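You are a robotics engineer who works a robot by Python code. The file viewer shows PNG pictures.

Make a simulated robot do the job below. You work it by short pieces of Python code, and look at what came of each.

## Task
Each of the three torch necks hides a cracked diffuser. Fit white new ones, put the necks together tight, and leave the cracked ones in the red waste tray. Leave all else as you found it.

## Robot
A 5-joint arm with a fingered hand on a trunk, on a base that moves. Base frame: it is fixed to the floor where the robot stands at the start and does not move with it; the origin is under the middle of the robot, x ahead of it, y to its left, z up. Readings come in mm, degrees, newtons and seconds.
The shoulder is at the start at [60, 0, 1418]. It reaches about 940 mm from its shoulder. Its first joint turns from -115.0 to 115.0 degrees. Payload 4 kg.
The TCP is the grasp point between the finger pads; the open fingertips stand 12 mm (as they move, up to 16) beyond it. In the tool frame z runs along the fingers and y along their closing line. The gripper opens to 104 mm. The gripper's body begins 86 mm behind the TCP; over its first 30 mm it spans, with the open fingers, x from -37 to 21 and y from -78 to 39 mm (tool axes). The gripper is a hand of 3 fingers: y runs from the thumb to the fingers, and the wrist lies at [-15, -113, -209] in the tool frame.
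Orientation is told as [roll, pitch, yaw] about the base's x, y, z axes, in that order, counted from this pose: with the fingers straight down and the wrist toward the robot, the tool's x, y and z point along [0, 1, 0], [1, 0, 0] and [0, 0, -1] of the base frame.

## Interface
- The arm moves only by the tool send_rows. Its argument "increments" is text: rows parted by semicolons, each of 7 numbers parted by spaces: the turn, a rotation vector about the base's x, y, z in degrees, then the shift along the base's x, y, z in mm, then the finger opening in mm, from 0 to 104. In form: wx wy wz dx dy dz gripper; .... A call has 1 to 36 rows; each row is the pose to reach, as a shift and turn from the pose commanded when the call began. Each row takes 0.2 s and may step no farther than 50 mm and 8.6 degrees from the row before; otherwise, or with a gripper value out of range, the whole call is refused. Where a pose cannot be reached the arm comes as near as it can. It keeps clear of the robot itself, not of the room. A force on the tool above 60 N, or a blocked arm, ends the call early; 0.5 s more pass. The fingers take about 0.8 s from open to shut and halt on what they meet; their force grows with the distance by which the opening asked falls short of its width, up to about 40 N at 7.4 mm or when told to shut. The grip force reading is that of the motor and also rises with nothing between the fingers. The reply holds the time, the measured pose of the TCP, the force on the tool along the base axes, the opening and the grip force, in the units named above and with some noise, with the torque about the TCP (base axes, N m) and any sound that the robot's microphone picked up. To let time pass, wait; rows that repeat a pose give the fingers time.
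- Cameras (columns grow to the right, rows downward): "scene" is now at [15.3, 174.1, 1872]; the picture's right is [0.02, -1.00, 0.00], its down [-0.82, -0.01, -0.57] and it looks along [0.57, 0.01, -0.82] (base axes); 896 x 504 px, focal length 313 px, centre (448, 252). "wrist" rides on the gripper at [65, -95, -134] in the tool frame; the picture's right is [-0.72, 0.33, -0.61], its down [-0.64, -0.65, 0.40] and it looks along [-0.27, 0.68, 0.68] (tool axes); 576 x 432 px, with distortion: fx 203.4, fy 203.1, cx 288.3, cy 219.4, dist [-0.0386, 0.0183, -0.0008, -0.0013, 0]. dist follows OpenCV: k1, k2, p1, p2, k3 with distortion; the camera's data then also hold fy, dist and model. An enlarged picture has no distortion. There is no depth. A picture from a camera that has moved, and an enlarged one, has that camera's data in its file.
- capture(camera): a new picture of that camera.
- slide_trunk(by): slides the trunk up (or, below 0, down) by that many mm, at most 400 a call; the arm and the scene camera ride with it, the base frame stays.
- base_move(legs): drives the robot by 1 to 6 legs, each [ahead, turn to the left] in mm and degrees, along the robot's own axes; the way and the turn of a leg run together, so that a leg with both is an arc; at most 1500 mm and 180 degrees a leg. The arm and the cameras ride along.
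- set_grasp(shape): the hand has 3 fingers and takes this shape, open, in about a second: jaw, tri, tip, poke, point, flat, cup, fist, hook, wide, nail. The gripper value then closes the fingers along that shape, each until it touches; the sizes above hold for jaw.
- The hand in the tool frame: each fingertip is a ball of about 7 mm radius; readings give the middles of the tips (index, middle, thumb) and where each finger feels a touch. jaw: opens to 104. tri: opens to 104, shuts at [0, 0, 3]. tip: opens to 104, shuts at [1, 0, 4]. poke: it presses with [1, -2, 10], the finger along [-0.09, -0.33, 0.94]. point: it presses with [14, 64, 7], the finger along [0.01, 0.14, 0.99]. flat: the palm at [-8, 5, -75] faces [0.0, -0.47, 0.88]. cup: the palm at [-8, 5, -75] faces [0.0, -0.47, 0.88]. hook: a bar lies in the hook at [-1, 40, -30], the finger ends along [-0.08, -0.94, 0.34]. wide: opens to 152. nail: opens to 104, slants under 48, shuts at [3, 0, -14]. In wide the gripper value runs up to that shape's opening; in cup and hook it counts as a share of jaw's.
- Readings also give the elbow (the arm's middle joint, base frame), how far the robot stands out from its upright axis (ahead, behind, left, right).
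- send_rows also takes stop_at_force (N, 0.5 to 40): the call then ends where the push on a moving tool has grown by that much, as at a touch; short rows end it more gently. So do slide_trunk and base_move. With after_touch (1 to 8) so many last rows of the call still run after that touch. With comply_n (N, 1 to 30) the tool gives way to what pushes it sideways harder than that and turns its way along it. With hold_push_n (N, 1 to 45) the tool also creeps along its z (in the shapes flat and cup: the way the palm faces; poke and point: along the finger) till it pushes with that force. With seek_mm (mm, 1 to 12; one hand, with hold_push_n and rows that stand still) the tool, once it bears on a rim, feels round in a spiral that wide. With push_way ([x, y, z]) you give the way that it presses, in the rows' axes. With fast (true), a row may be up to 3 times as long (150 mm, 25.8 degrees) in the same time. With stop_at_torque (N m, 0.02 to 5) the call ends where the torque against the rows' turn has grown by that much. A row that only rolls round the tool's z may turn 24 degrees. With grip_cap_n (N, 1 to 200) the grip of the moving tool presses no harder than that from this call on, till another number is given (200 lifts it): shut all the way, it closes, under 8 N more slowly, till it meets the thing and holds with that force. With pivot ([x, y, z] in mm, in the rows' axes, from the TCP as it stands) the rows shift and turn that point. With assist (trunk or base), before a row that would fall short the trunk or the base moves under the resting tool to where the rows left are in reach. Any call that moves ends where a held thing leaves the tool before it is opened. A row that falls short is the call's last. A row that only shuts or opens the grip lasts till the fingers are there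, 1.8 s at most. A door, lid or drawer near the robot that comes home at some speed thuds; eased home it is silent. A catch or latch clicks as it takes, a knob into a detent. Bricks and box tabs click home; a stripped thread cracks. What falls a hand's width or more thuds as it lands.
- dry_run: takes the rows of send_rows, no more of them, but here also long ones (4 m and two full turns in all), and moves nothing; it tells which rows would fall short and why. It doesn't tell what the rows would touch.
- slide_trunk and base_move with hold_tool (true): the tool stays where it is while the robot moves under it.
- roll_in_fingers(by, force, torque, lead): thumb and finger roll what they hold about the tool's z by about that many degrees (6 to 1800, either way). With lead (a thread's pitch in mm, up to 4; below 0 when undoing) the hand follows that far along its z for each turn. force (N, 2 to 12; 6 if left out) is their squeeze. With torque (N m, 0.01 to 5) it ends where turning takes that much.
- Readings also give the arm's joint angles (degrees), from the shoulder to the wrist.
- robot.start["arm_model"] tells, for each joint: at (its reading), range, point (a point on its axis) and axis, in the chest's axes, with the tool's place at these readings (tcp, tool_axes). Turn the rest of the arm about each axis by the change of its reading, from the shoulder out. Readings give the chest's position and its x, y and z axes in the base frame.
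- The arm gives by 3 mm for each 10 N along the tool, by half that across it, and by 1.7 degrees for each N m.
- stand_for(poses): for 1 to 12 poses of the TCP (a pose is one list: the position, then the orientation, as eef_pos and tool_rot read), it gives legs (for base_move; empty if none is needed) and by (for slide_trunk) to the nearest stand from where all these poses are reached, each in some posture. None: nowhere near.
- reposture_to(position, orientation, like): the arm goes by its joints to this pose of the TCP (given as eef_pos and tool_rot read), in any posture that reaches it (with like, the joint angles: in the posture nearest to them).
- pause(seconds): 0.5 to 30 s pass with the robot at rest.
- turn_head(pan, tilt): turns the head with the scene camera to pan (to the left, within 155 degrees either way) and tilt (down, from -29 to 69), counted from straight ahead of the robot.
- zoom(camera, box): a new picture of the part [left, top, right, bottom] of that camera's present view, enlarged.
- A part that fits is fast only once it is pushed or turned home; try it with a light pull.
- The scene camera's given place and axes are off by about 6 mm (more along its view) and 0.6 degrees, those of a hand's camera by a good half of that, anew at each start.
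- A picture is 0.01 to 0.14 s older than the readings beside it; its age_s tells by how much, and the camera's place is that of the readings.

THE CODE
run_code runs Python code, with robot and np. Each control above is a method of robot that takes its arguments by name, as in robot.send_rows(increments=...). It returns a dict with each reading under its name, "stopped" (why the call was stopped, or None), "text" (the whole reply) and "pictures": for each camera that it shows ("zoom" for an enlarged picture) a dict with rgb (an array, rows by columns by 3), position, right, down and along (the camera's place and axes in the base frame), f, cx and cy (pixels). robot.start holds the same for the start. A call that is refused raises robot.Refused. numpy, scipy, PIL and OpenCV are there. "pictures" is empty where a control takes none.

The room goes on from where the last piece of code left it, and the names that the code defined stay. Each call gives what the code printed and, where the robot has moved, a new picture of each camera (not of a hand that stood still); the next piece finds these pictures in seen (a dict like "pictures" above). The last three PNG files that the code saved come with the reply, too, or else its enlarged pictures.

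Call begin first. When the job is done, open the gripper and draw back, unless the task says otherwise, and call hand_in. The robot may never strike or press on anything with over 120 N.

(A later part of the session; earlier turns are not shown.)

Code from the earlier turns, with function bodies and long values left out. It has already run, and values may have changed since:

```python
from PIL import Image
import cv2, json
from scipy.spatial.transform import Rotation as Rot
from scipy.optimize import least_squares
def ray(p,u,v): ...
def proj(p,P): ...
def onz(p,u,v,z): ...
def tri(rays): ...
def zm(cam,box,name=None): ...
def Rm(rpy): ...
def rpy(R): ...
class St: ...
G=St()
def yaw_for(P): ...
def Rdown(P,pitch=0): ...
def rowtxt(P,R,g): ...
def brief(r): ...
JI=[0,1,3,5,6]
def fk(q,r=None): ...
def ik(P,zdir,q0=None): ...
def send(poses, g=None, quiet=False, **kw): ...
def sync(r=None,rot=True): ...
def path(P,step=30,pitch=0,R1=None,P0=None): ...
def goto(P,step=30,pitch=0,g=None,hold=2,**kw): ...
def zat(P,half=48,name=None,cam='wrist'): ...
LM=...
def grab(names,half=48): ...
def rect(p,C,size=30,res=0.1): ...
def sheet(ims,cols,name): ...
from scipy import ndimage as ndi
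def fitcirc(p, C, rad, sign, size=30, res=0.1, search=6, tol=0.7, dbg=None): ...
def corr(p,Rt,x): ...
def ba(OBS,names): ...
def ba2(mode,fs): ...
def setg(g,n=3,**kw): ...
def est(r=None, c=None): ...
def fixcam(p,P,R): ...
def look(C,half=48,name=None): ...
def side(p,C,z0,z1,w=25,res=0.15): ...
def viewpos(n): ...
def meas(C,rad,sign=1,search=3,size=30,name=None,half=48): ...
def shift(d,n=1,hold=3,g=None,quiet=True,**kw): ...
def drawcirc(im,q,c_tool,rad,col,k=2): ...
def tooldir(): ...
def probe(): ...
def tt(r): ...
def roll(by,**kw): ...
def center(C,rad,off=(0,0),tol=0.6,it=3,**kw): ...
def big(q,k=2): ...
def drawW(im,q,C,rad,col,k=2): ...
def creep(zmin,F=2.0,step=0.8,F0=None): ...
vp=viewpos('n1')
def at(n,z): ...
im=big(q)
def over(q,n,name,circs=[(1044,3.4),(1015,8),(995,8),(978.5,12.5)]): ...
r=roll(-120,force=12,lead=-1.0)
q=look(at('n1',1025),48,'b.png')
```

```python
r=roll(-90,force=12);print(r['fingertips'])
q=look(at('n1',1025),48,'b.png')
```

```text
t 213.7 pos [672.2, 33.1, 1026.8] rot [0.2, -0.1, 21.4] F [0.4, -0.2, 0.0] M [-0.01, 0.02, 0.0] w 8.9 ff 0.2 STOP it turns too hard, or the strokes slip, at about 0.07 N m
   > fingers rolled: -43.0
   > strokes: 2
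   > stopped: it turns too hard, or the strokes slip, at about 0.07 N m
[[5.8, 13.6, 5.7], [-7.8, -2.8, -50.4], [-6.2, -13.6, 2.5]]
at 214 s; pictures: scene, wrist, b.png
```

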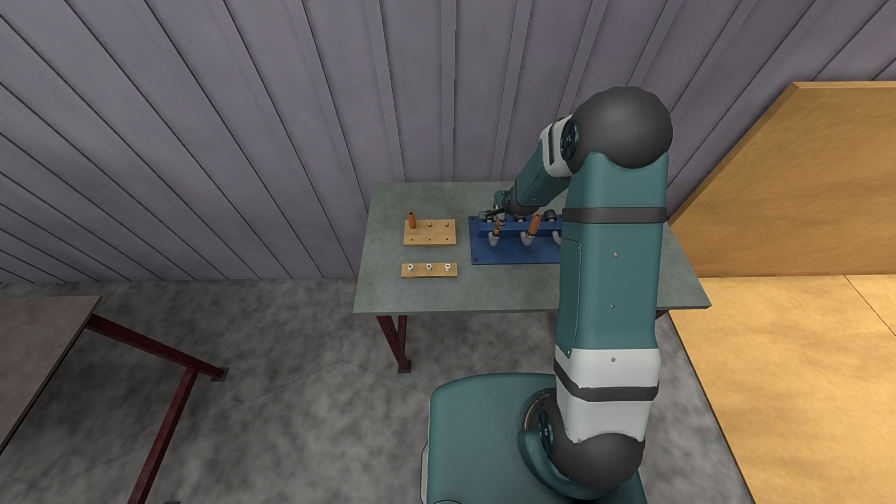

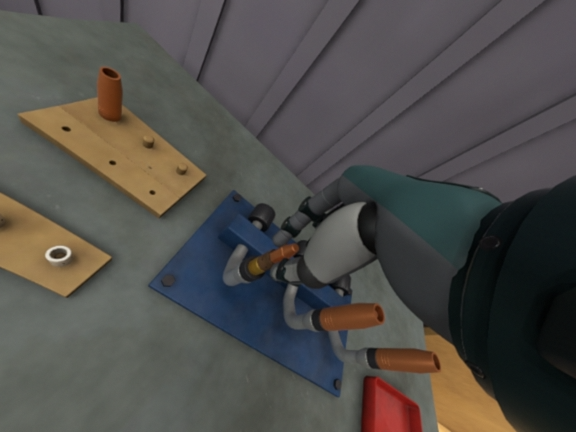

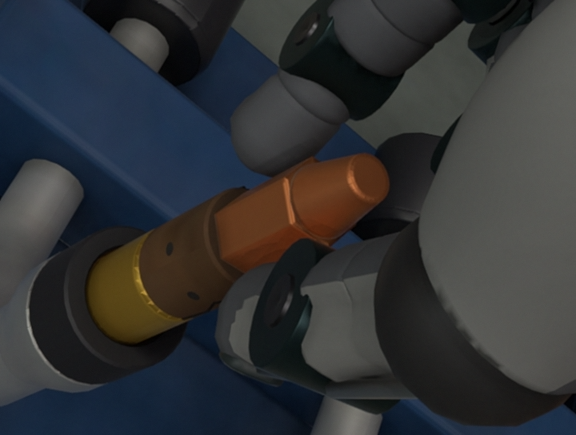

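```python
PC=np.array([0,0,3.5])
def pinchpose(Pc,dpsi):
    # pinch centre Pc (base), pinch line horizontal, turned by dpsi (CCW from above) from the natural yaw
    psi=np.radians(yaw_for(Pc)+dpsi);yd=np.array([np.cos(psi),np.sin(psi),0])
    q0=np.array(G.r['joint angles'],float)
    def f(x):
        q=q0.copy();q[JI]=x;p,R=fk(q);return np.r_[p+R@PC-Pc,300*(R[:,1]-yd)]
    s=least_squares(f,q0[JI]);q=q0.copy();q[JI]=s.x;p,R=fk(q)
    return p,R,q
Pc=G.P+G.R@PC
for d in [-30,-15,0,15,30]:
    p,R,qq=pinchpose(Pc,d);print(d,p,rpy(R),qq)
def wrench(n=2):
    M=[];F=[]
    for i in range(n):
        r=robot.pause(seconds=0.5);G.r=r;M.append(r['moment']);F.append(r['mean force'])
    return np.mean(F,0),np.mean(M,0)
print(G.P,G.r['eef_pos'],rpy(G.R))
r=setg(20,quiet=True);tt(r)
p,R,_=pinchpose(Pc,15)
print(robot.dry_run(increments=';'.join(rowtxt(*pinchpose(Pc,d)[:2],20) for d in [5,10,15,20,25]))['text'])
```

```text
-30 [ 671.69   31.71 1027.71] [23.63 -0.   -8.45] [  0.7   38.93   0.   119.     0.   -20.91  36.01]
-15 [ 671.97   32.45 1027.94] [10.74  0.    6.55] [ -0.18  38.44   0.   114.64   0.   -11.4   17.49]
0 [ 671.9   33.1 1028. ] [-0.02  0.   21.55] [ -1.27  38.48   0.   112.67   0.    -8.16  -0.04]
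15 [ 671.51   33.62 1027.94] [-10.68   0.    36.55] [ -2.48  38.37   0.   113.16   0.    -9.84 -17.4 ]
30 [ 670.82   33.96 1027.72] [-23.13   0.    51.55] [ -3.77  38.29   0.   116.4    0.   -17.43 -35.37]
[ 671.9   33.1 1028. ] [672.2, 33.1, 1026.8] [ 0.    0.   21.55]
pos [672.0, 33.3, 1026.9] Ft [0.12 0.11 0.25] Mt [0.01 0.01 0.02] w 16.9 ff 0.0 tips [0.4, 17.3, 5.2] [0.0, -18.3, 3.4] touch None  []
every row is in reach
fingertips at the last pose, as now bent (base frame): [[684.0, 45.0, 1022.0], [663.0, 35.0, 1074.0], [659.0, 20.0, 1024.0]]
at 215 s; pictures: scene, wrist
```

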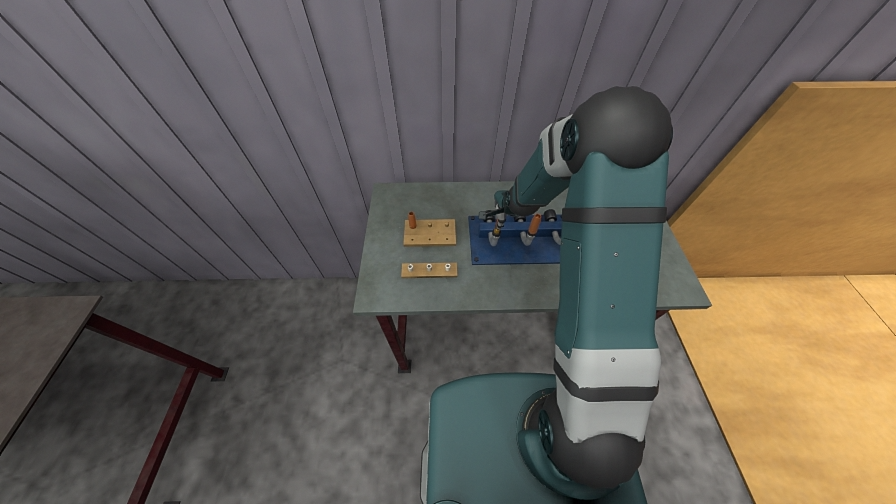

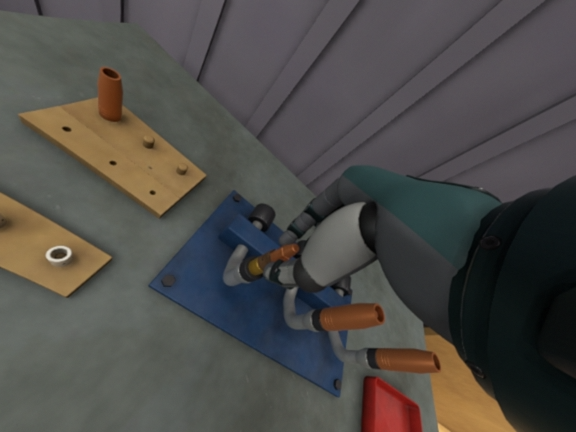

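```python
Pc=np.array([671.9,33.1,1026.0])
def turnto(d,d0,hold=3,step=4,**kw):
    n=max(1,int(np.ceil(abs(d-d0)/step)))
    ps=[pinchpose(Pc,x)[:2] for x in np.linspace(d0,d,n+1)[1:]]
    return send(ps+[ps[-1]]*hold,quiet=True,**kw)
def t2(r,lab=''):
    print(lab,'pos',r['eef_pos'],'rot',r['tool_rot'],'F',r.get('mean force',r['force']),'M',r['moment'],'w',r['grip_width'],'ff',r['finger_force'],'tips',r['fingertips'][0],r['fingertips'][2],'t',r.get('touch'),r['stopped'] or '',r.get('heard',''))
r=turnto(0,0);r=setg(0,n=4,grip_cap_n=8,quiet=True);r=setg(0,n=3,grip_cap_n=22,quiet=True);t2(r)
d0=0
for d in [4,8,12,16,20]:
    r=turnto(d,d0);d0=d;t2(r,d)
    if r['grip_width']<0.5: break
q=look(at('n1',1025),48,'b.png');Image.fromarray(rect(q,at('n1',1033),30,0.06)).save('a.png')
```

```text
pos [672.0, 33.8, 1027.1] rot [0.1, 0.0, 21.5] F [0.81, -0.22, -0.08] M [0.04, 0.0, 0.01] w 3.9 ff 22.1 tips [1.4, 9.3, 4.2] [0.2, -11.5, 2.2] t [[-0.1, 5.0, 3.4], None, [-0.3, -7.6, 3.0]]  
4 pos [671.7, 33.7, 1027.5] rot [-2.8, -0.1, 25.7] F [1.52, -0.49, -0.28] M [0.04, -0.06, 0.0] w 3.7 ff 22.2 tips [0.7, 8.6, 4.5] [0.2, -11.5, 2.2] t [[1.9, 6.8, 5.1], None, [1.3, -6.3, 3.1]]  
8 pos [671.8, 33.5, 1027.5] rot [-5.6, 0.1, 29.6] F [2.26, -0.11, -0.79] M [0.04, -0.02, -0.02] w 3.7 ff 21.9 tips [0.7, 8.6, 4.5] [1.3, -10.9, 3.0] t [[1.1, 5.8, 4.4], None, [0.8, -6.0, 3.4]]  
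12 pos [671.9, 33.6, 1027.5] rot [-8.6, 0.0, 33.6] F [2.18, -1.39, -0.31] M [0.02, 0.0, -0.04] w 3.7 ff 22.0 tips [0.9, 9.1, 4.7] [1.6, -11.0, 2.8] t [[0.6, 6.5, 3.8], None, [0.3, -5.5, 3.6]]  
16 pos [672.0, 33.7, 1027.6] rot [-11.4, -0.2, 37.5] F [2.04, -1.62, 0.25] M [0.1, -0.01, -0.07] w 3.7 ff 21.7 tips [0.9, 9.1, 4.7] [1.6, -11.0, 2.8] t [[0.8, 5.1, 4.3], None, [1.0, -5.3, 3.2]]  
20 pos [671.9, 33.7, 1027.7] rot [-14.3, 0.1, 41.3] F [2.61, -1.27, 0.03] M [0.04, -0.02, -0.1] w 3.7 ff 21.8 tips [0.9, 9.1, 4.7] [2.9, -11.0, 2.6] t [[1.0, 5.7, 4.0], None, [2.4, -6.2, 2.3]]
at 223 s; pictures: scene, wrist, b.png, a.png
```

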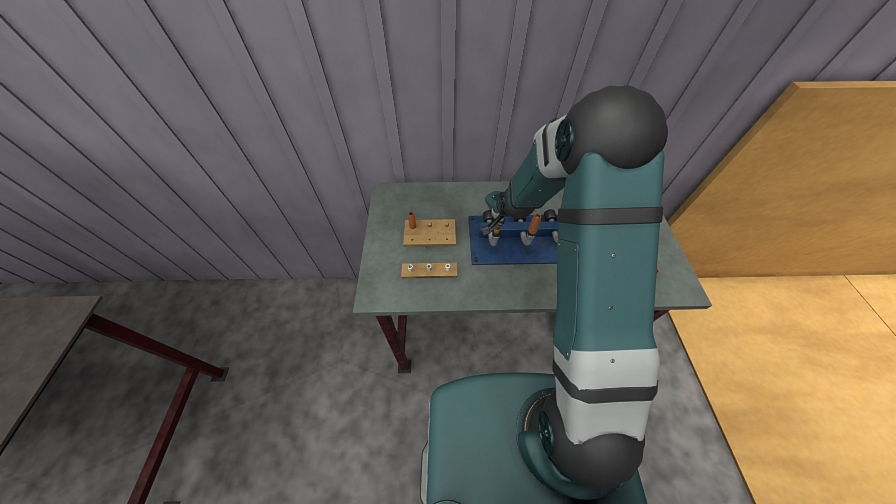

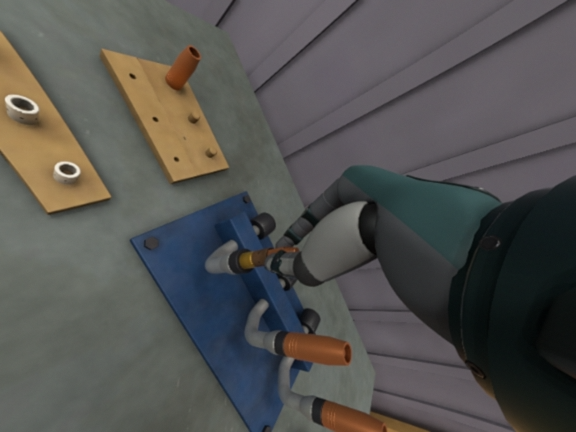

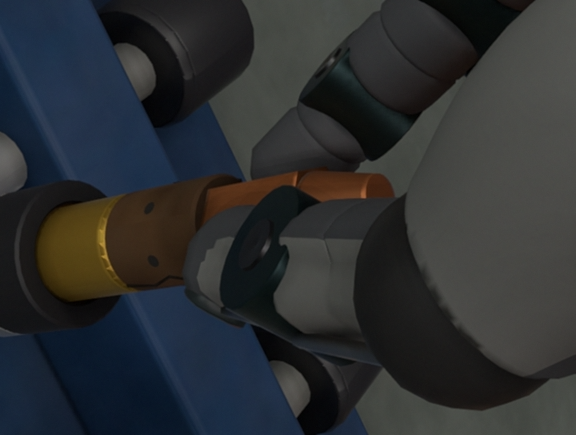

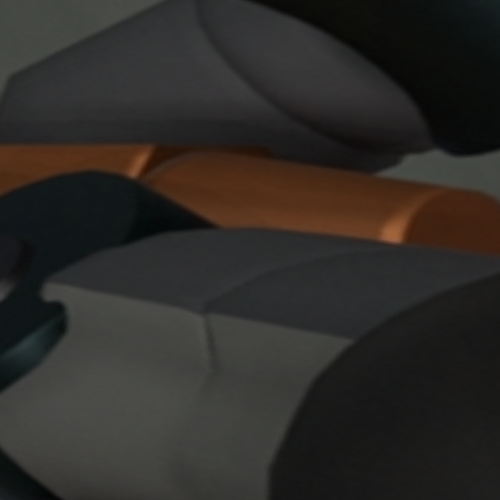

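```python
for d in [24,28,32,36]:
    r=turnto(d,d0);d0=d;t2(r,d);print(wrench(2))
    if r['grip_width']<0.5: break
q=look(at('n1',1025),48,'b.png')
```

```text
24 pos [671.4, 33.5, 1027.8] rot [-17.5, 0.0, 45.3] F [2.7, -1.68, -0.01] M [0.08, 0.03, -0.13] w 3.2 ff 22.4 tips [1.2, 10.7, 4.9] [3.0, -9.6, 3.1] t [[2.8, 6.0, 5.0], None, [1.1, -5.4, 3.4]]  
(array([ 2.25, -1.25, -0.31]), array([ 0.08,  0.03, -0.14]))
28 pos [671.2, 33.6, 1027.7] rot [-21.2, 0.0, 49.3] F [2.64, -0.88, 0.09] M [0.1, 0.0, -0.18] w 4.2 ff 22.3 tips [1.2, 10.7, 4.9] [3.3, -9.7, 1.9] t [[2.1, 6.0, 4.0], None, [1.0, -6.4, 3.1]]  
(array([ 2.75,  0.12, -0.14]), array([ 0.12,  0.01, -0.15]))
32 pos [670.8, 34.7, 1028.2] rot [-24.8, 0.0, 53.3] F [1.67, 0.22, 0.12] M [0.09, -0.02, -0.16] w 4.1 ff 22.0 tips [1.2, 10.7, 4.9] [0.6, -11.2, 2.5] t [[2.0, 6.2, 4.1], None, [0.4, -7.9, 3.0]]  
(array([ 1.11, -0.02, -0.06]), array([ 0.09,  0.03, -0.17]))
36 pos [669.4, 34.6, 1027.8] rot [-29.2, -0.3, 57.6] F [0.56, 0.76, 0.06] M [0.16, -0.06, -0.12] w 4.4 ff 21.9 tips [1.0, 9.2, 4.6] [-2.1, -12.2, 3.7] t [[1.7, 5.0, 3.7], None, [-1.5, -6.9, 2.9]]  
(array([ 1.23,  1.21, -0.04]), array([ 0.18, -0.03, -0.09]))
at 231 s; pictures: scene, wrist, b.png
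```

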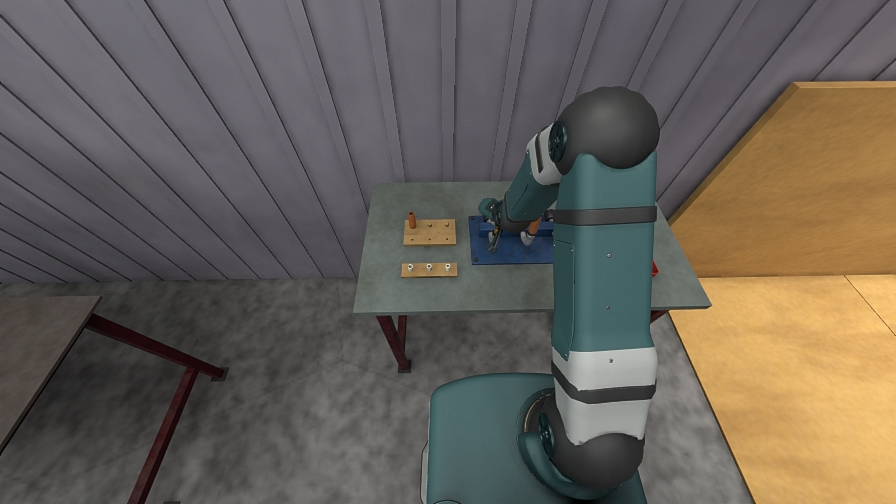

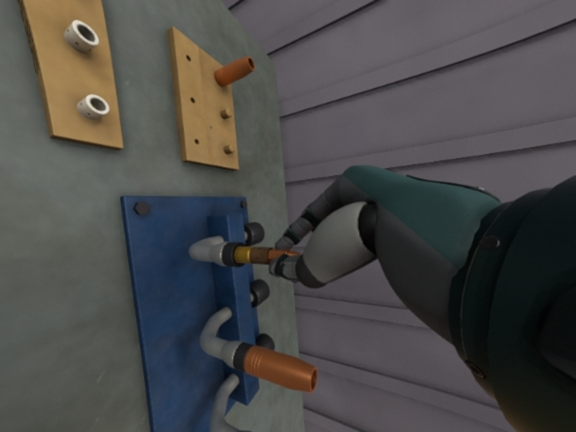

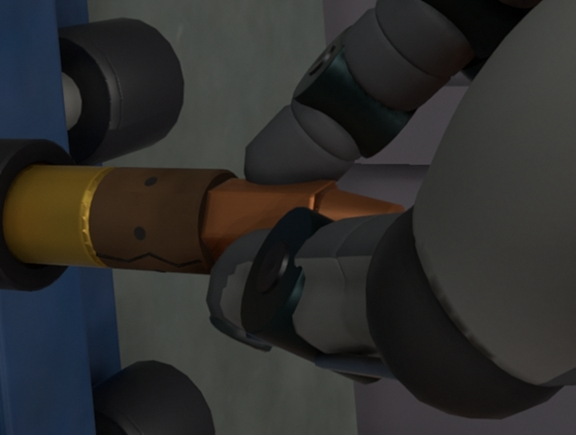

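```python
r=setg(24,quiet=True);r=turnto(0,d0);d0=0;t2(r)
def hexang(q,C,ztop,dbg=None,zs=None):
    # C: axis xy; returns corner angle mod 60 (base frame, CCW), offset and z
    g=q['rgb'].astype(float);g=np.log(ndi.gaussian_filter(g,(0.8,0.8,0))+8)
    gy,gx=np.gradient(g,axis=(0,1))
    def pj(Pw):
        d=Pw-q['position'];z=d@q['along'];return np.stack([q['cx']+q['f']*(d@q['right'])/z,q['cy']+q['f']*(d@q['down'])/z],-1)
    def segs(th,dx,dy,zt):
        a=np.radians(th+60*np.arange(7));c=np.array([C[0]+dx,C[1]+dy])
        V=np.c_[c[0]+6.8*np.cos(a),c[1]+6.8*np.sin(a),np.full(7,zt)]
        cd=q['position'][:2]-c;cd/=np.linalg.norm(cd);S=[]
        fn=[np.cos(a[i]+np.pi/6)*cd[0]+np.sin(a[i]+np.pi/6)*cd[1] for i in range(6)]
        for i in range(6):
            if fn[i]>-0.1: S.append((V[i],V[i+1]))
            if fn[i]>0 or fn[i-1]>0: S.append((V[i],V[i]-[0,0,14]))
        return S
    t=np.linspace(0.1,0.9,12)[:,None]
    def score(x):
        s=0;S=segs(*x)
        for A,B in S:
            uv=pj(A+(B-A)*t);d=uv[-1]-uv[0];n=np.array([-d[1],d[0]])/np.linalg.norm(d)
            u=np.clip(np.round(uv[:,0]).astype(int),0,g.shape[1]-1);v=np.clip(np.round(uv[:,1]).astype(int),0,g.shape[0]-1)
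            s+=np.minimum(np.abs(gx[v,u]*n[0]+gy[v,u]*n[1]).max(-1),0.05).mean()
        return s/len(S)
    best=max(((score((th,dx,dy,zt)),th,dx,dy,zt) for th in range(0,60,3) for dx in np.arange(-1.2,1.3,0.4) for dy in np.arange(-1.2,1.3,0.4) for zt in (zs or [ztop])))
    b=best
    best=max(((score((th,dx,dy,b[4])),th,dx,dy,b[4]) for th in b[1]+np.arange(-3,4,1) for dx in b[2]+np.arange(-.4,.5,0.2) for dy in b[3]+np.arange(-.4,.5,0.2)))
    if dbg:
        im=big(q)
        for A,B in segs(*best[1:]):
            uv=pj(np.array([A,B]))*2;cv2.line(im,tuple(uv[0].astype(int).tolist()),tuple(uv[1].astype(int).tolist()),(0,255,0),1)
        Image.fromarray(im).save(dbg)
    return np.round(best,3)
r=shift([0,0,18],n=2,g=32)
q=look(at('n1',1025),48);print(hexang(q,LM['n1'],1032.7,'b.png'));Image.fromarray(rect(q,at('n1',1033),30,0.06)).save('a.png')
```

```text
pos [670.7, 33.1, 1028.7] rot [0.0, 0.0, 21.6] F [0.08, -0.23, -0.09] M [0.0, -0.04, -0.03] w 25.8 ff 0.0 tips [0.5, 19.3, 3.8] [-0.4, -19.3, 2.7] t None  
[   0.04   30.     -0.4     0.2  1032.7 ]
at 236 s; pictures: scene, wrist, b.png, a.png
```

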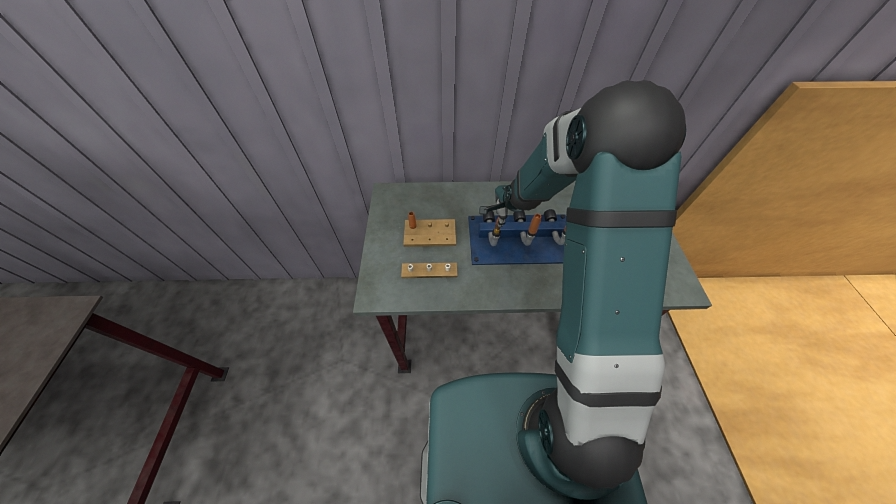

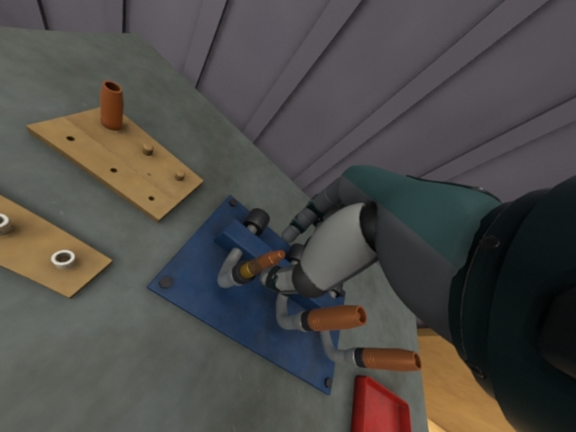

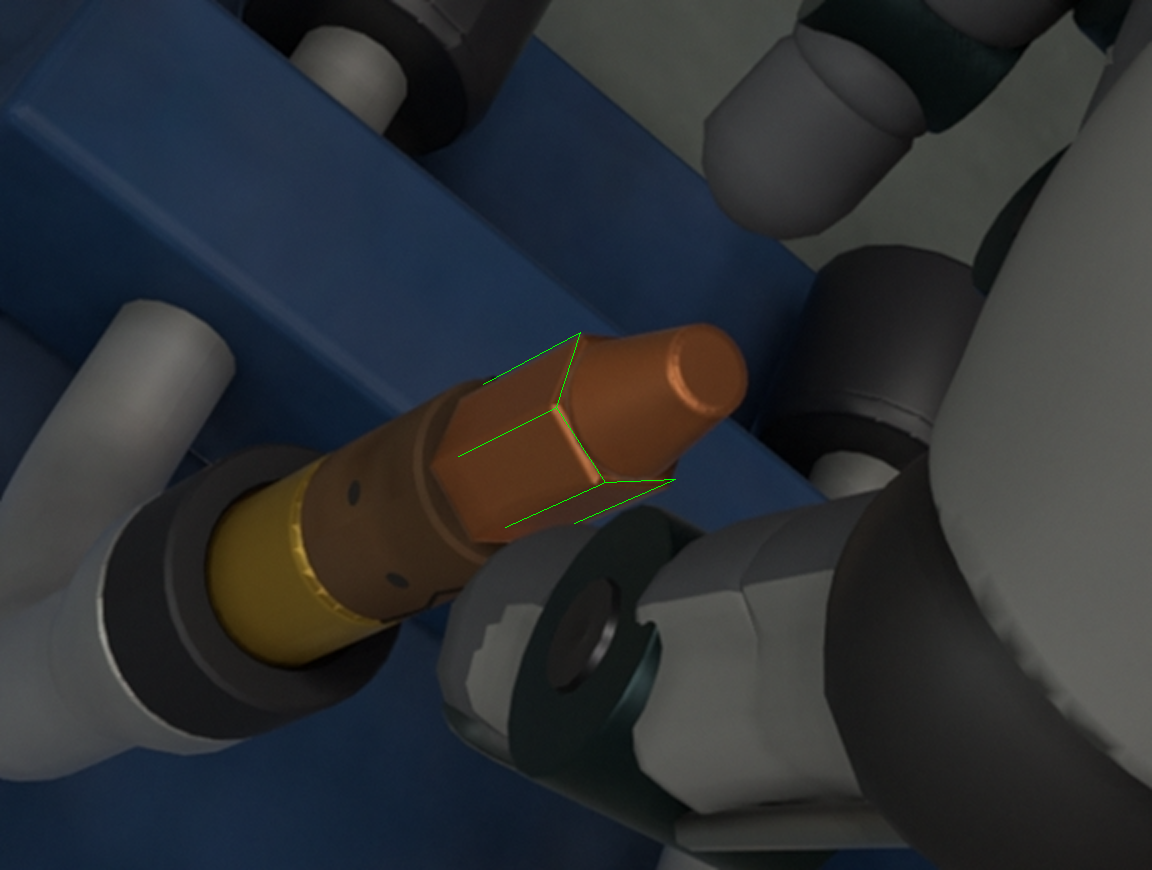

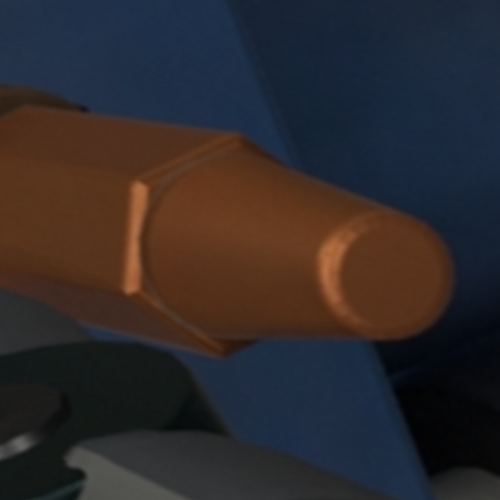

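```python
r=shift([0,0,-18],n=2,g=24)
r=roll(-90,force=12);print(r['fingertips'])
q=look(at('n1',1025),48);print(hexang(q,LM['n1'],1032.9,'b.png'))
```

```text
t 244.7 pos [671.3, 32.4, 1025.7] rot [0.0, 0.0, 21.7] F [-0.4, -0.8, -0.6] M [-0.01, -0.01, -0.01] w 12.7 ff 0.0 STOP it turns too hard, or the strokes slip, at about 0.08 N m
   > mean force: [0.53, 0.81, 0.29]
   > fingers rolled: -39.0
   > strokes: 2
   > stopped: it turns too hard, or the strokes slip, at about 0.08 N m
[[5.5, 15.0, 5.0], [-7.7, -3.8, -49.4], [-4.6, -14.5, 2.7]]
[   0.04   30.     -0.6     0.2  1032.9 ]
at 245 s; pictures: scene, wrist, b.png
```

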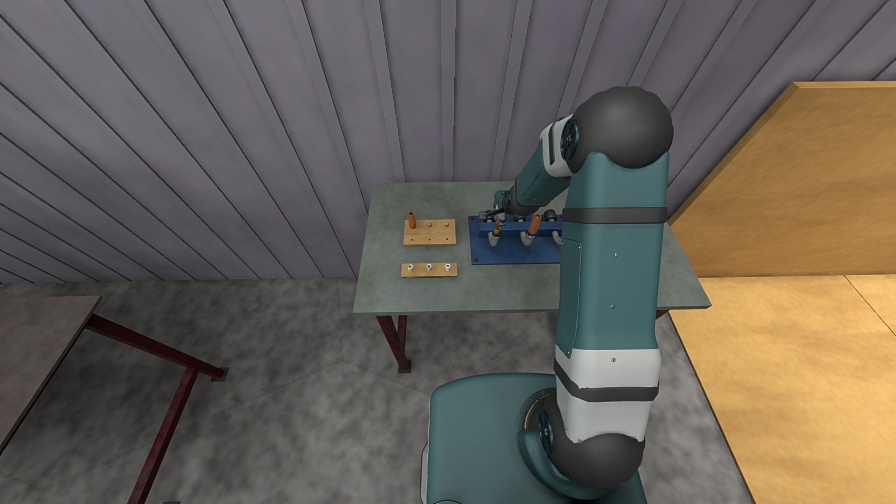

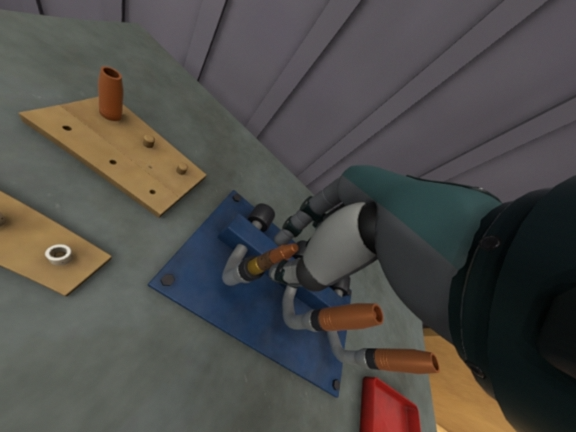

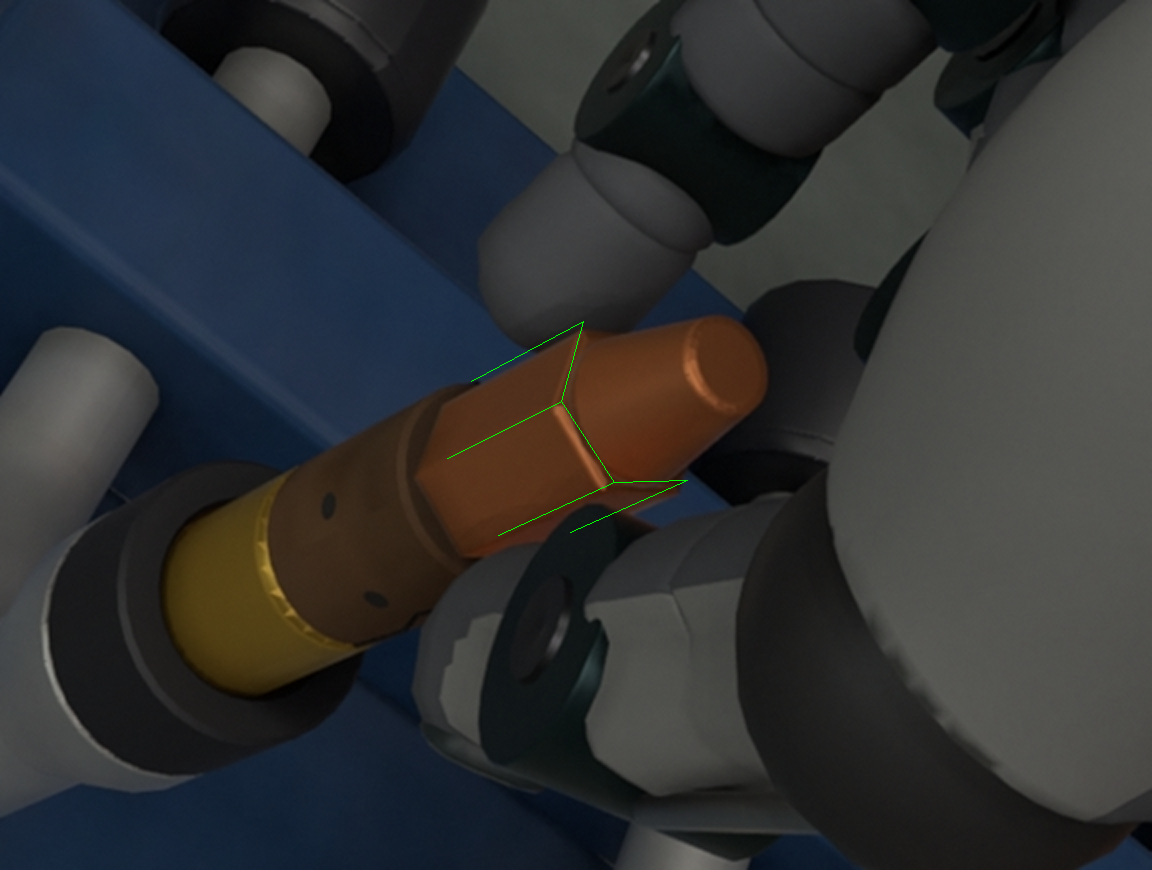

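```python
def resync(gain=1.0,dead=0.7):
    P,R=est(robot.pause(seconds=0.5));e=P-G.P
    w=Rot.from_matrix(R@G.R.T).as_rotvec(degrees=True)
    print('resync err',e,'rot',w)
    G.P=G.P+np.where(np.abs(e)>dead,e*gain,0)
    if np.abs(w).max()>0.6: G.R=R
r=setg(24,quiet=True);resync()
r=turnto(-22,0,step=6);d0=-22;t2(r)
r=setg(0,n=4,grip_cap_n=8,quiet=True);r=setg(0,n=3,grip_cap_n=22,quiet=True);t2(r)
for d in [-14,-6,2,10,18,26]:
    r=turnto(d,d0);d0=d;t2(r,d);print(wrench(2)[1])
    if r['grip_width']<0.5: break
r=setg(24,quiet=True);r=turnto(0,d0,step=6);d0=0;t2(r)
q=look(at('n1',1025),48);print(hexang(q,LM['n1'],1032.9,'b.png'))
```

```text
resync err [-1.02 -0.3  -2.51] rot [-0.03 -0.04  0.17]
 pos [672.5, 31.8, 1030.5] rot [16.4, -0.1, -0.4] F [-0.28, -0.19, 0.06] M [0.02, 0.0, -0.01] w 22.0 ff 0.0 tips [-0.2, 18.6, 3.8] [-0.4, -19.1, 3.2] t None  
 pos [672.1, 32.5, 1029.7] rot [16.4, -0.1, -0.3] F [0.89, 0.23, -0.09] M [0.02, -0.03, -0.04] w 5.4 ff 21.8 tips [1.3, 9.4, 3.5] [-0.4, -11.1, 2.1] t [[0.7, 5.2, 5.0], None, [0.1, -6.5, 1.5]]  
-14 pos [672.3, 32.6, 1029.8] rot [10.2, -0.2, 7.4] F [1.78, -1.73, -0.14] M [0.03, -0.04, -0.1] w 5.4 ff 22.1 tips [1.3, 9.4, 3.5] [0.9, -11.5, 1.9] t [[2.7, 5.1, 3.8], None, [0.9, -7.1, 2.8]]  
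[ 0.01 -0.04 -0.07]
-6 pos [672.4, 33.0, 1030.1] rot [4.2, -0.3, 15.5] F [2.13, -1.9, -0.58] M [0.03, -0.03, -0.14] w 5.0 ff 22.1 tips [1.3, 9.4, 3.5] [1.7, -11.8, 2.3] t [[1.5, 5.1, 4.7], None, [0.6, -6.4, 1.7]]  
[ 0.04 -0.02 -0.11]
2 pos [671.9, 34.6, 1029.8] rot [-1.3, -0.2, 23.3] F [0.99, -0.64, -0.43] M [0.07, -0.02, -0.08] w 5.2 ff 21.8 tips [1.3, 9.4, 3.5] [-1.1, -13.1, 1.6] t [[0.8, 5.2, 3.4], None, [-0.8, -7.1, 2.0]]  
[ 0.08  0.01 -0.04]
10 pos [671.7, 34.9, 1030.2] rot [-6.9, -0.2, 31.4] F [0.91, 0.48, -2.95] M [0.09, 0.0, -0.08] w 5.2 ff 22.1 tips [1.3, 9.4, 3.5] [-1.1, -13.1, 1.6] t [[0.9, 4.6, 4.5], None, [-1.6, -6.2, 2.7]]  
[ 0.09 -0.02 -0.06]
18 pos [671.7, 34.3, 1031.2] rot [-12.9, -0.2, 39.5] F [1.47, -2.12, -1.23] M [0.11, 0.03, -0.06] w 5.1 ff 21.8 tips [1.2, 7.9, 4.2] [0.6, -12.5, 3.0] t [[1.0, 4.7, 4.2], None, [-1.3, -7.1, 2.5]]  
[ 0.08 -0.01 -0.03]
26 pos [671.4, 34.5, 1031.4] rot [-19.3, -0.2, 47.5] F [2.4, -1.83, -0.79] M [0.12, 0.04, -0.05] w 4.8 ff 22.0 tips [2.1, 8.2, 4.3] [0.6, -12.5, 3.0] t [[2.3, 3.9, 4.8], None, [0.2, -7.0, 3.7]]  
[ 0.1   0.01 -0.01]
 pos [672.4, 33.2, 1030.4] rot [0.1, 0.0, 21.4] F [0.18, -0.01, 0.04] M [-0.01, 0.01, 0.03] w 26.5 ff 0.1 tips [0.3, 19.7, 4.4] [-0.1, -20.3, 2.5] t None  
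[   0.05   19.      0.2     0.2  1032.9 ]
at 268 s; pictures: scene, wrist, b.png
```

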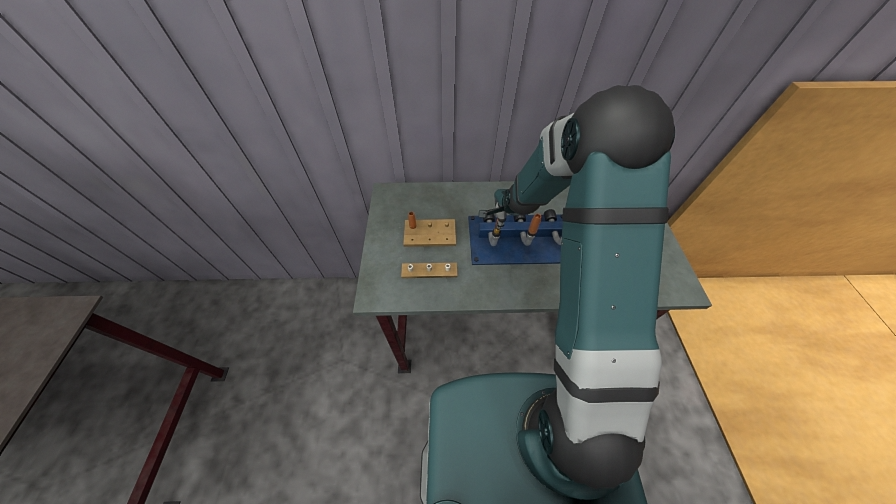

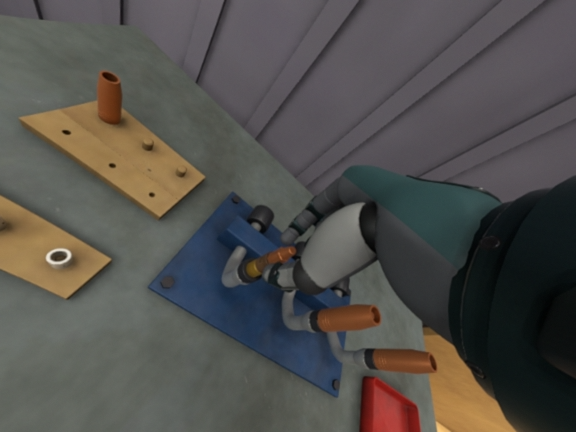

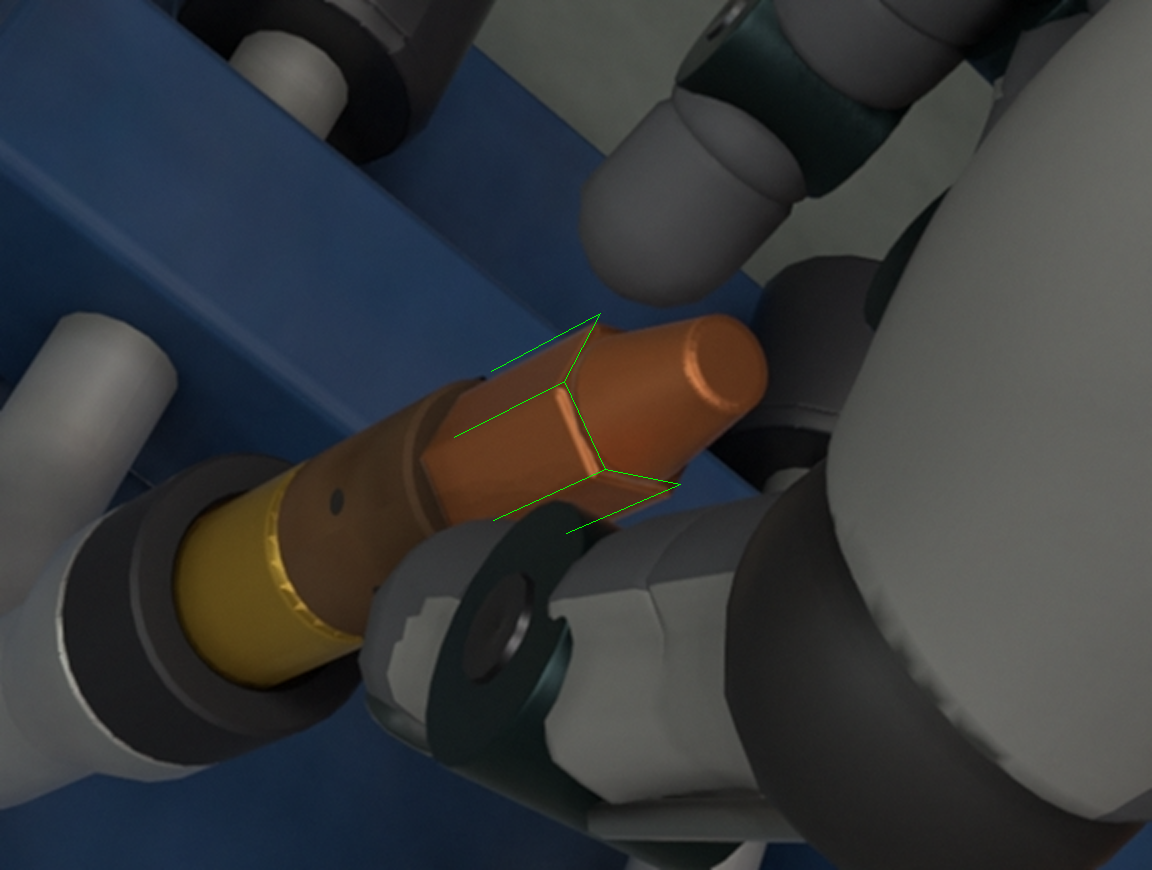

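```python
r=shift([0,0,-1.5])
r=roll(-60,force=6,lead=-1.0)
if r['strokes']==0: r=roll(-40,force=6)
q=look(at('n1',1025),48);print(hexang(q,LM['n1'],1033,'b.png'))
```

```text
t 272.2 pos [672.8, 33.7, 1029.2] rot [0.1, -0.1, 21.4] F [0.0, -1.2, 0.4] M [-0.04, -0.02, 0.04] w 9.4 ff 5.4 STOP the wrist has no room to roll
   > mean force: [-0.83, -0.32, 0.13]
   > touch: [[-0.9, 5.9, 3.6], -, [-0.1, -7.0, 3.3]]
   > fingers rolled: 0.0
   > strokes: 0
   > stopped: the wrist has no room to roll
t 281.1 pos [673.1, 34.1, 1029.1] rot [0.1, -0.1, 21.4] F [-0.5, 0.1, -0.4] M [0.0, 0.01, 0.01] w 18.6 ff 0.0  
   > fingers rolled: -42.0
   > strokes: 4
[   0.05    7.     -0.2     0.4  1033.  ]
at 281 s; pictures: scene, wrist, b.png
```

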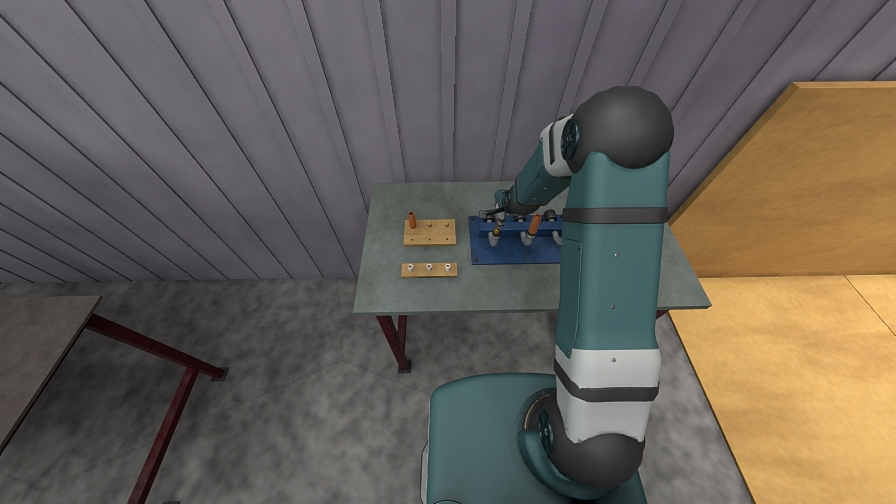

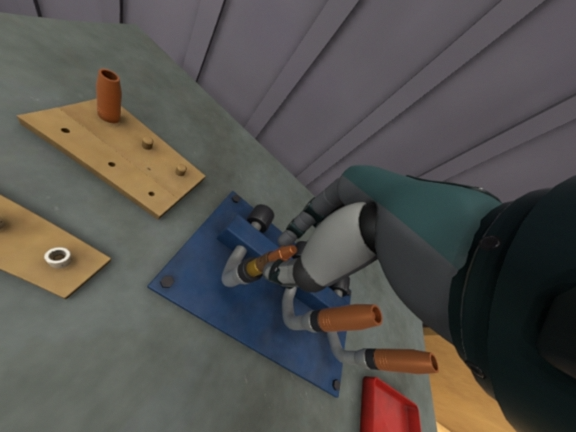

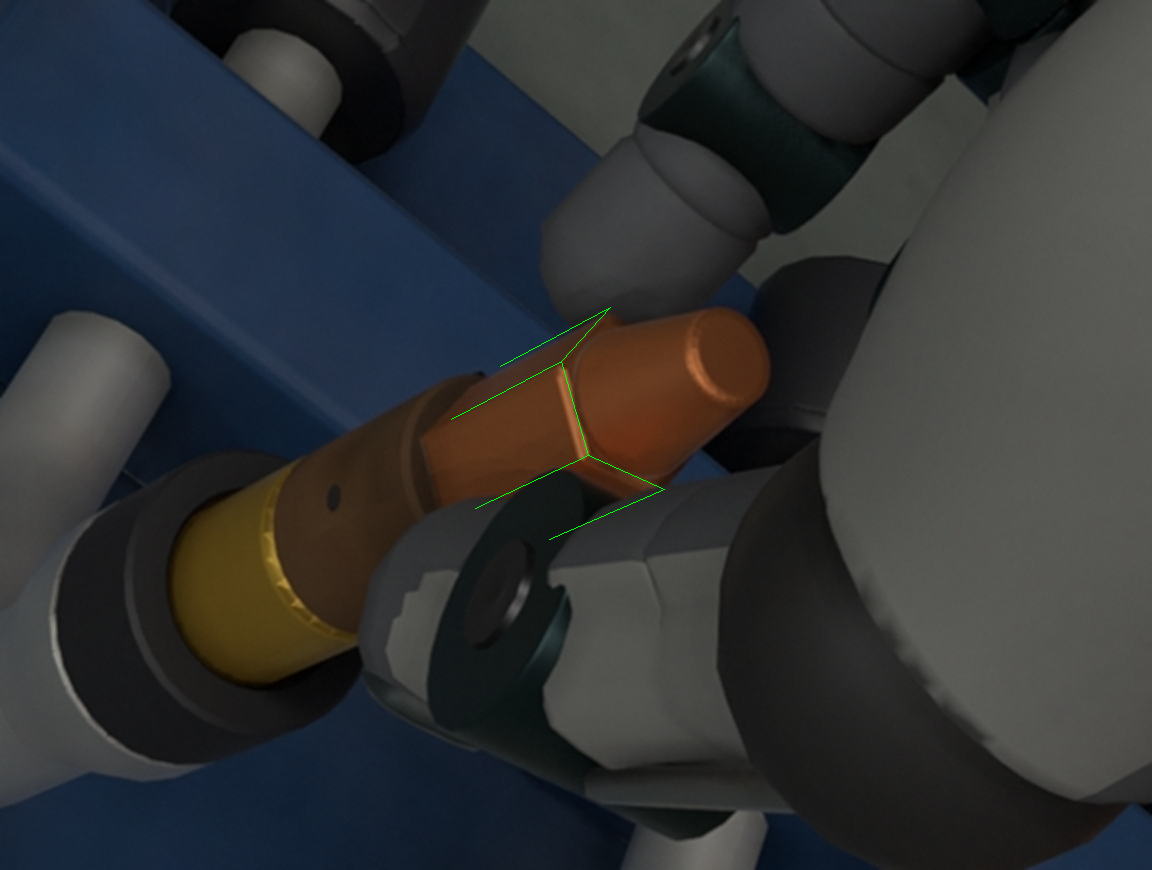

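```python
def pulltest(dz=4.5,cap=6):
    r=setg(0,n=4,grip_cap_n=cap,quiet=True);F0=r['mean force'][2];z0=r['eef_pos'][2]
    r=shift([0,0,dz],n=3);F=r['mean force'][2]-F0
    print('pull dF %.1f dz %.1f'%(F,r['eef_pos'][2]-z0),r.get('heard',''),r['grip_width'])
    return F
tot=127
for i in range(2):
    r=roll(-300,force=6);tot-=r['fingers rolled']
    q=look(at('n1',1025),48);print(tot,hexang(q,LM['n1'],1033,None))
r=setg(30,quiet=True)
q=look(at('n1',1025),48,'b.png');Image.fromarray(side(q,LM['n1'],975,1060,w=20,res=0.1)).save('a.png')
```

```text
t 303.8 pos [673.1, 34.0, 1029.1] rot [0.1, 0.0, 21.4] F [0.5, -0.2, -0.2] M [0.0, 0.03, -0.01] w 18.0 ff 0.1  
   > mean force: [-0.52, -0.47, -0.13]
   > fingers rolled: -299.0
   > strokes: 10
426.0 [   0.05   54.     -0.4     0.4  1033.  ]
t 328.6 pos [673.2, 34.0, 1029.1] rot [0.1, -0.1, 21.4] F [0.3, 0.2, -0.4] M [0.0, -0.01, 0.0] w 17.3 ff 0.1  
   > mean force: [-1.04, -0.45, 0.03]
   > fingers rolled: -300.0
   > strokes: 11
726.0 [   0.04   53.      1.4     0.6  1033.  ]
at 334 s; pictures: scene, wrist, b.png, a.png
```

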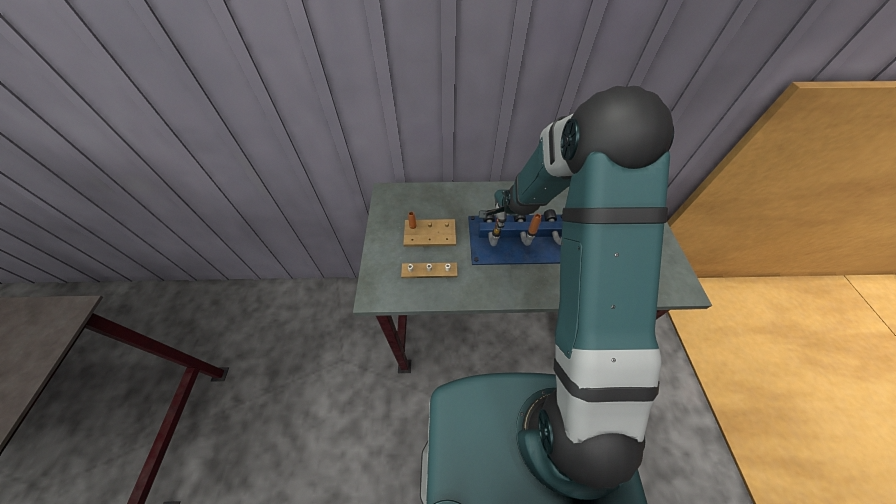

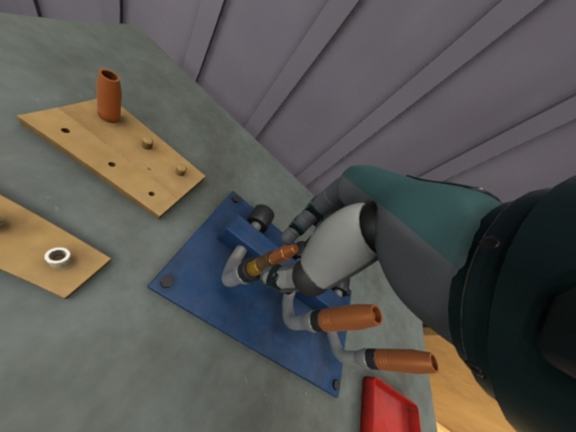

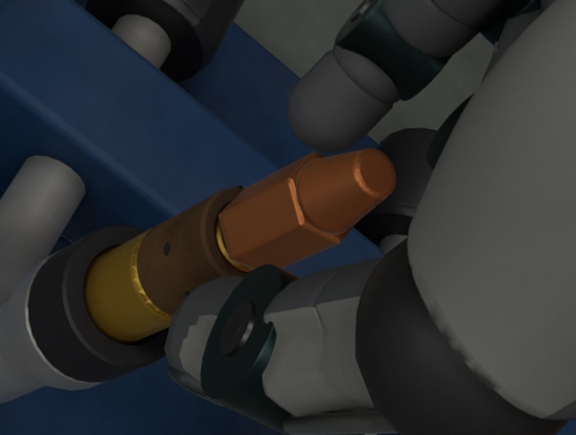

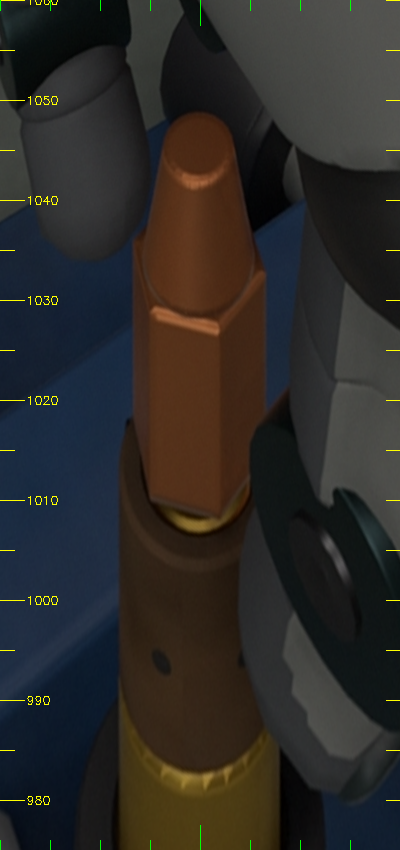

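```python
for i in range(6):
    F=pulltest()
    if F>-1.5: print('free?');break
    shift([0,0,-4.0],n=2);setg(16,quiet=True)
    r=roll(-300,force=6);tot-=r['fingers rolled'];print(tot)
tt(G.r)
q=look(at('n1',1025),48,'b.png');Image.fromarray(side(q,LM['n1'],975,1060,w=20,res=0.1)).save('a.png')
```

```text
pull dF -5.3 dz 2.5  6.6
t 361.3 pos [672.4, 32.9, 1029.9] rot [0.2, -0.1, 21.4] F [-0.2, 0.4, 0.3] M [0.02, 0.0, 0.01] w 17.4 ff 0.1  
   > mean force: [0.31, 0.01, 0.07]
   > fingers rolled: -298.0
   > strokes: 9
1024.0
pull dF -4.8 dz 3.7  9.1
t 387.8 pos [671.5, 33.5, 1030.5] rot [0.2, -0.2, 21.4] F [0.4, 0.7, 0.7] M [-0.03, 0.05, -0.01] w 13.8 ff 0.1  
   > mean force: [0.46, 0.35, -0.06]
   > fingers rolled: -299.0
   > strokes: 9
1323.0
pull dF -0.3 dz 5.2  8.6
free?
pos [674.0, 34.3, 1035.2] Ft [ 0.2  -0.06  0.36] Mt [-0.01  0.03 -0.01] w 8.6 ff 6.3 tips [0.6, 9.9, 4.3] [-0.3, -13.0, 2.3] touch [[-0.2, 4.9, 4.0], None, [1.0, -7.3, 2.8]]  []
at 391 s; pictures: scene, wrist, b.png, a.png
```

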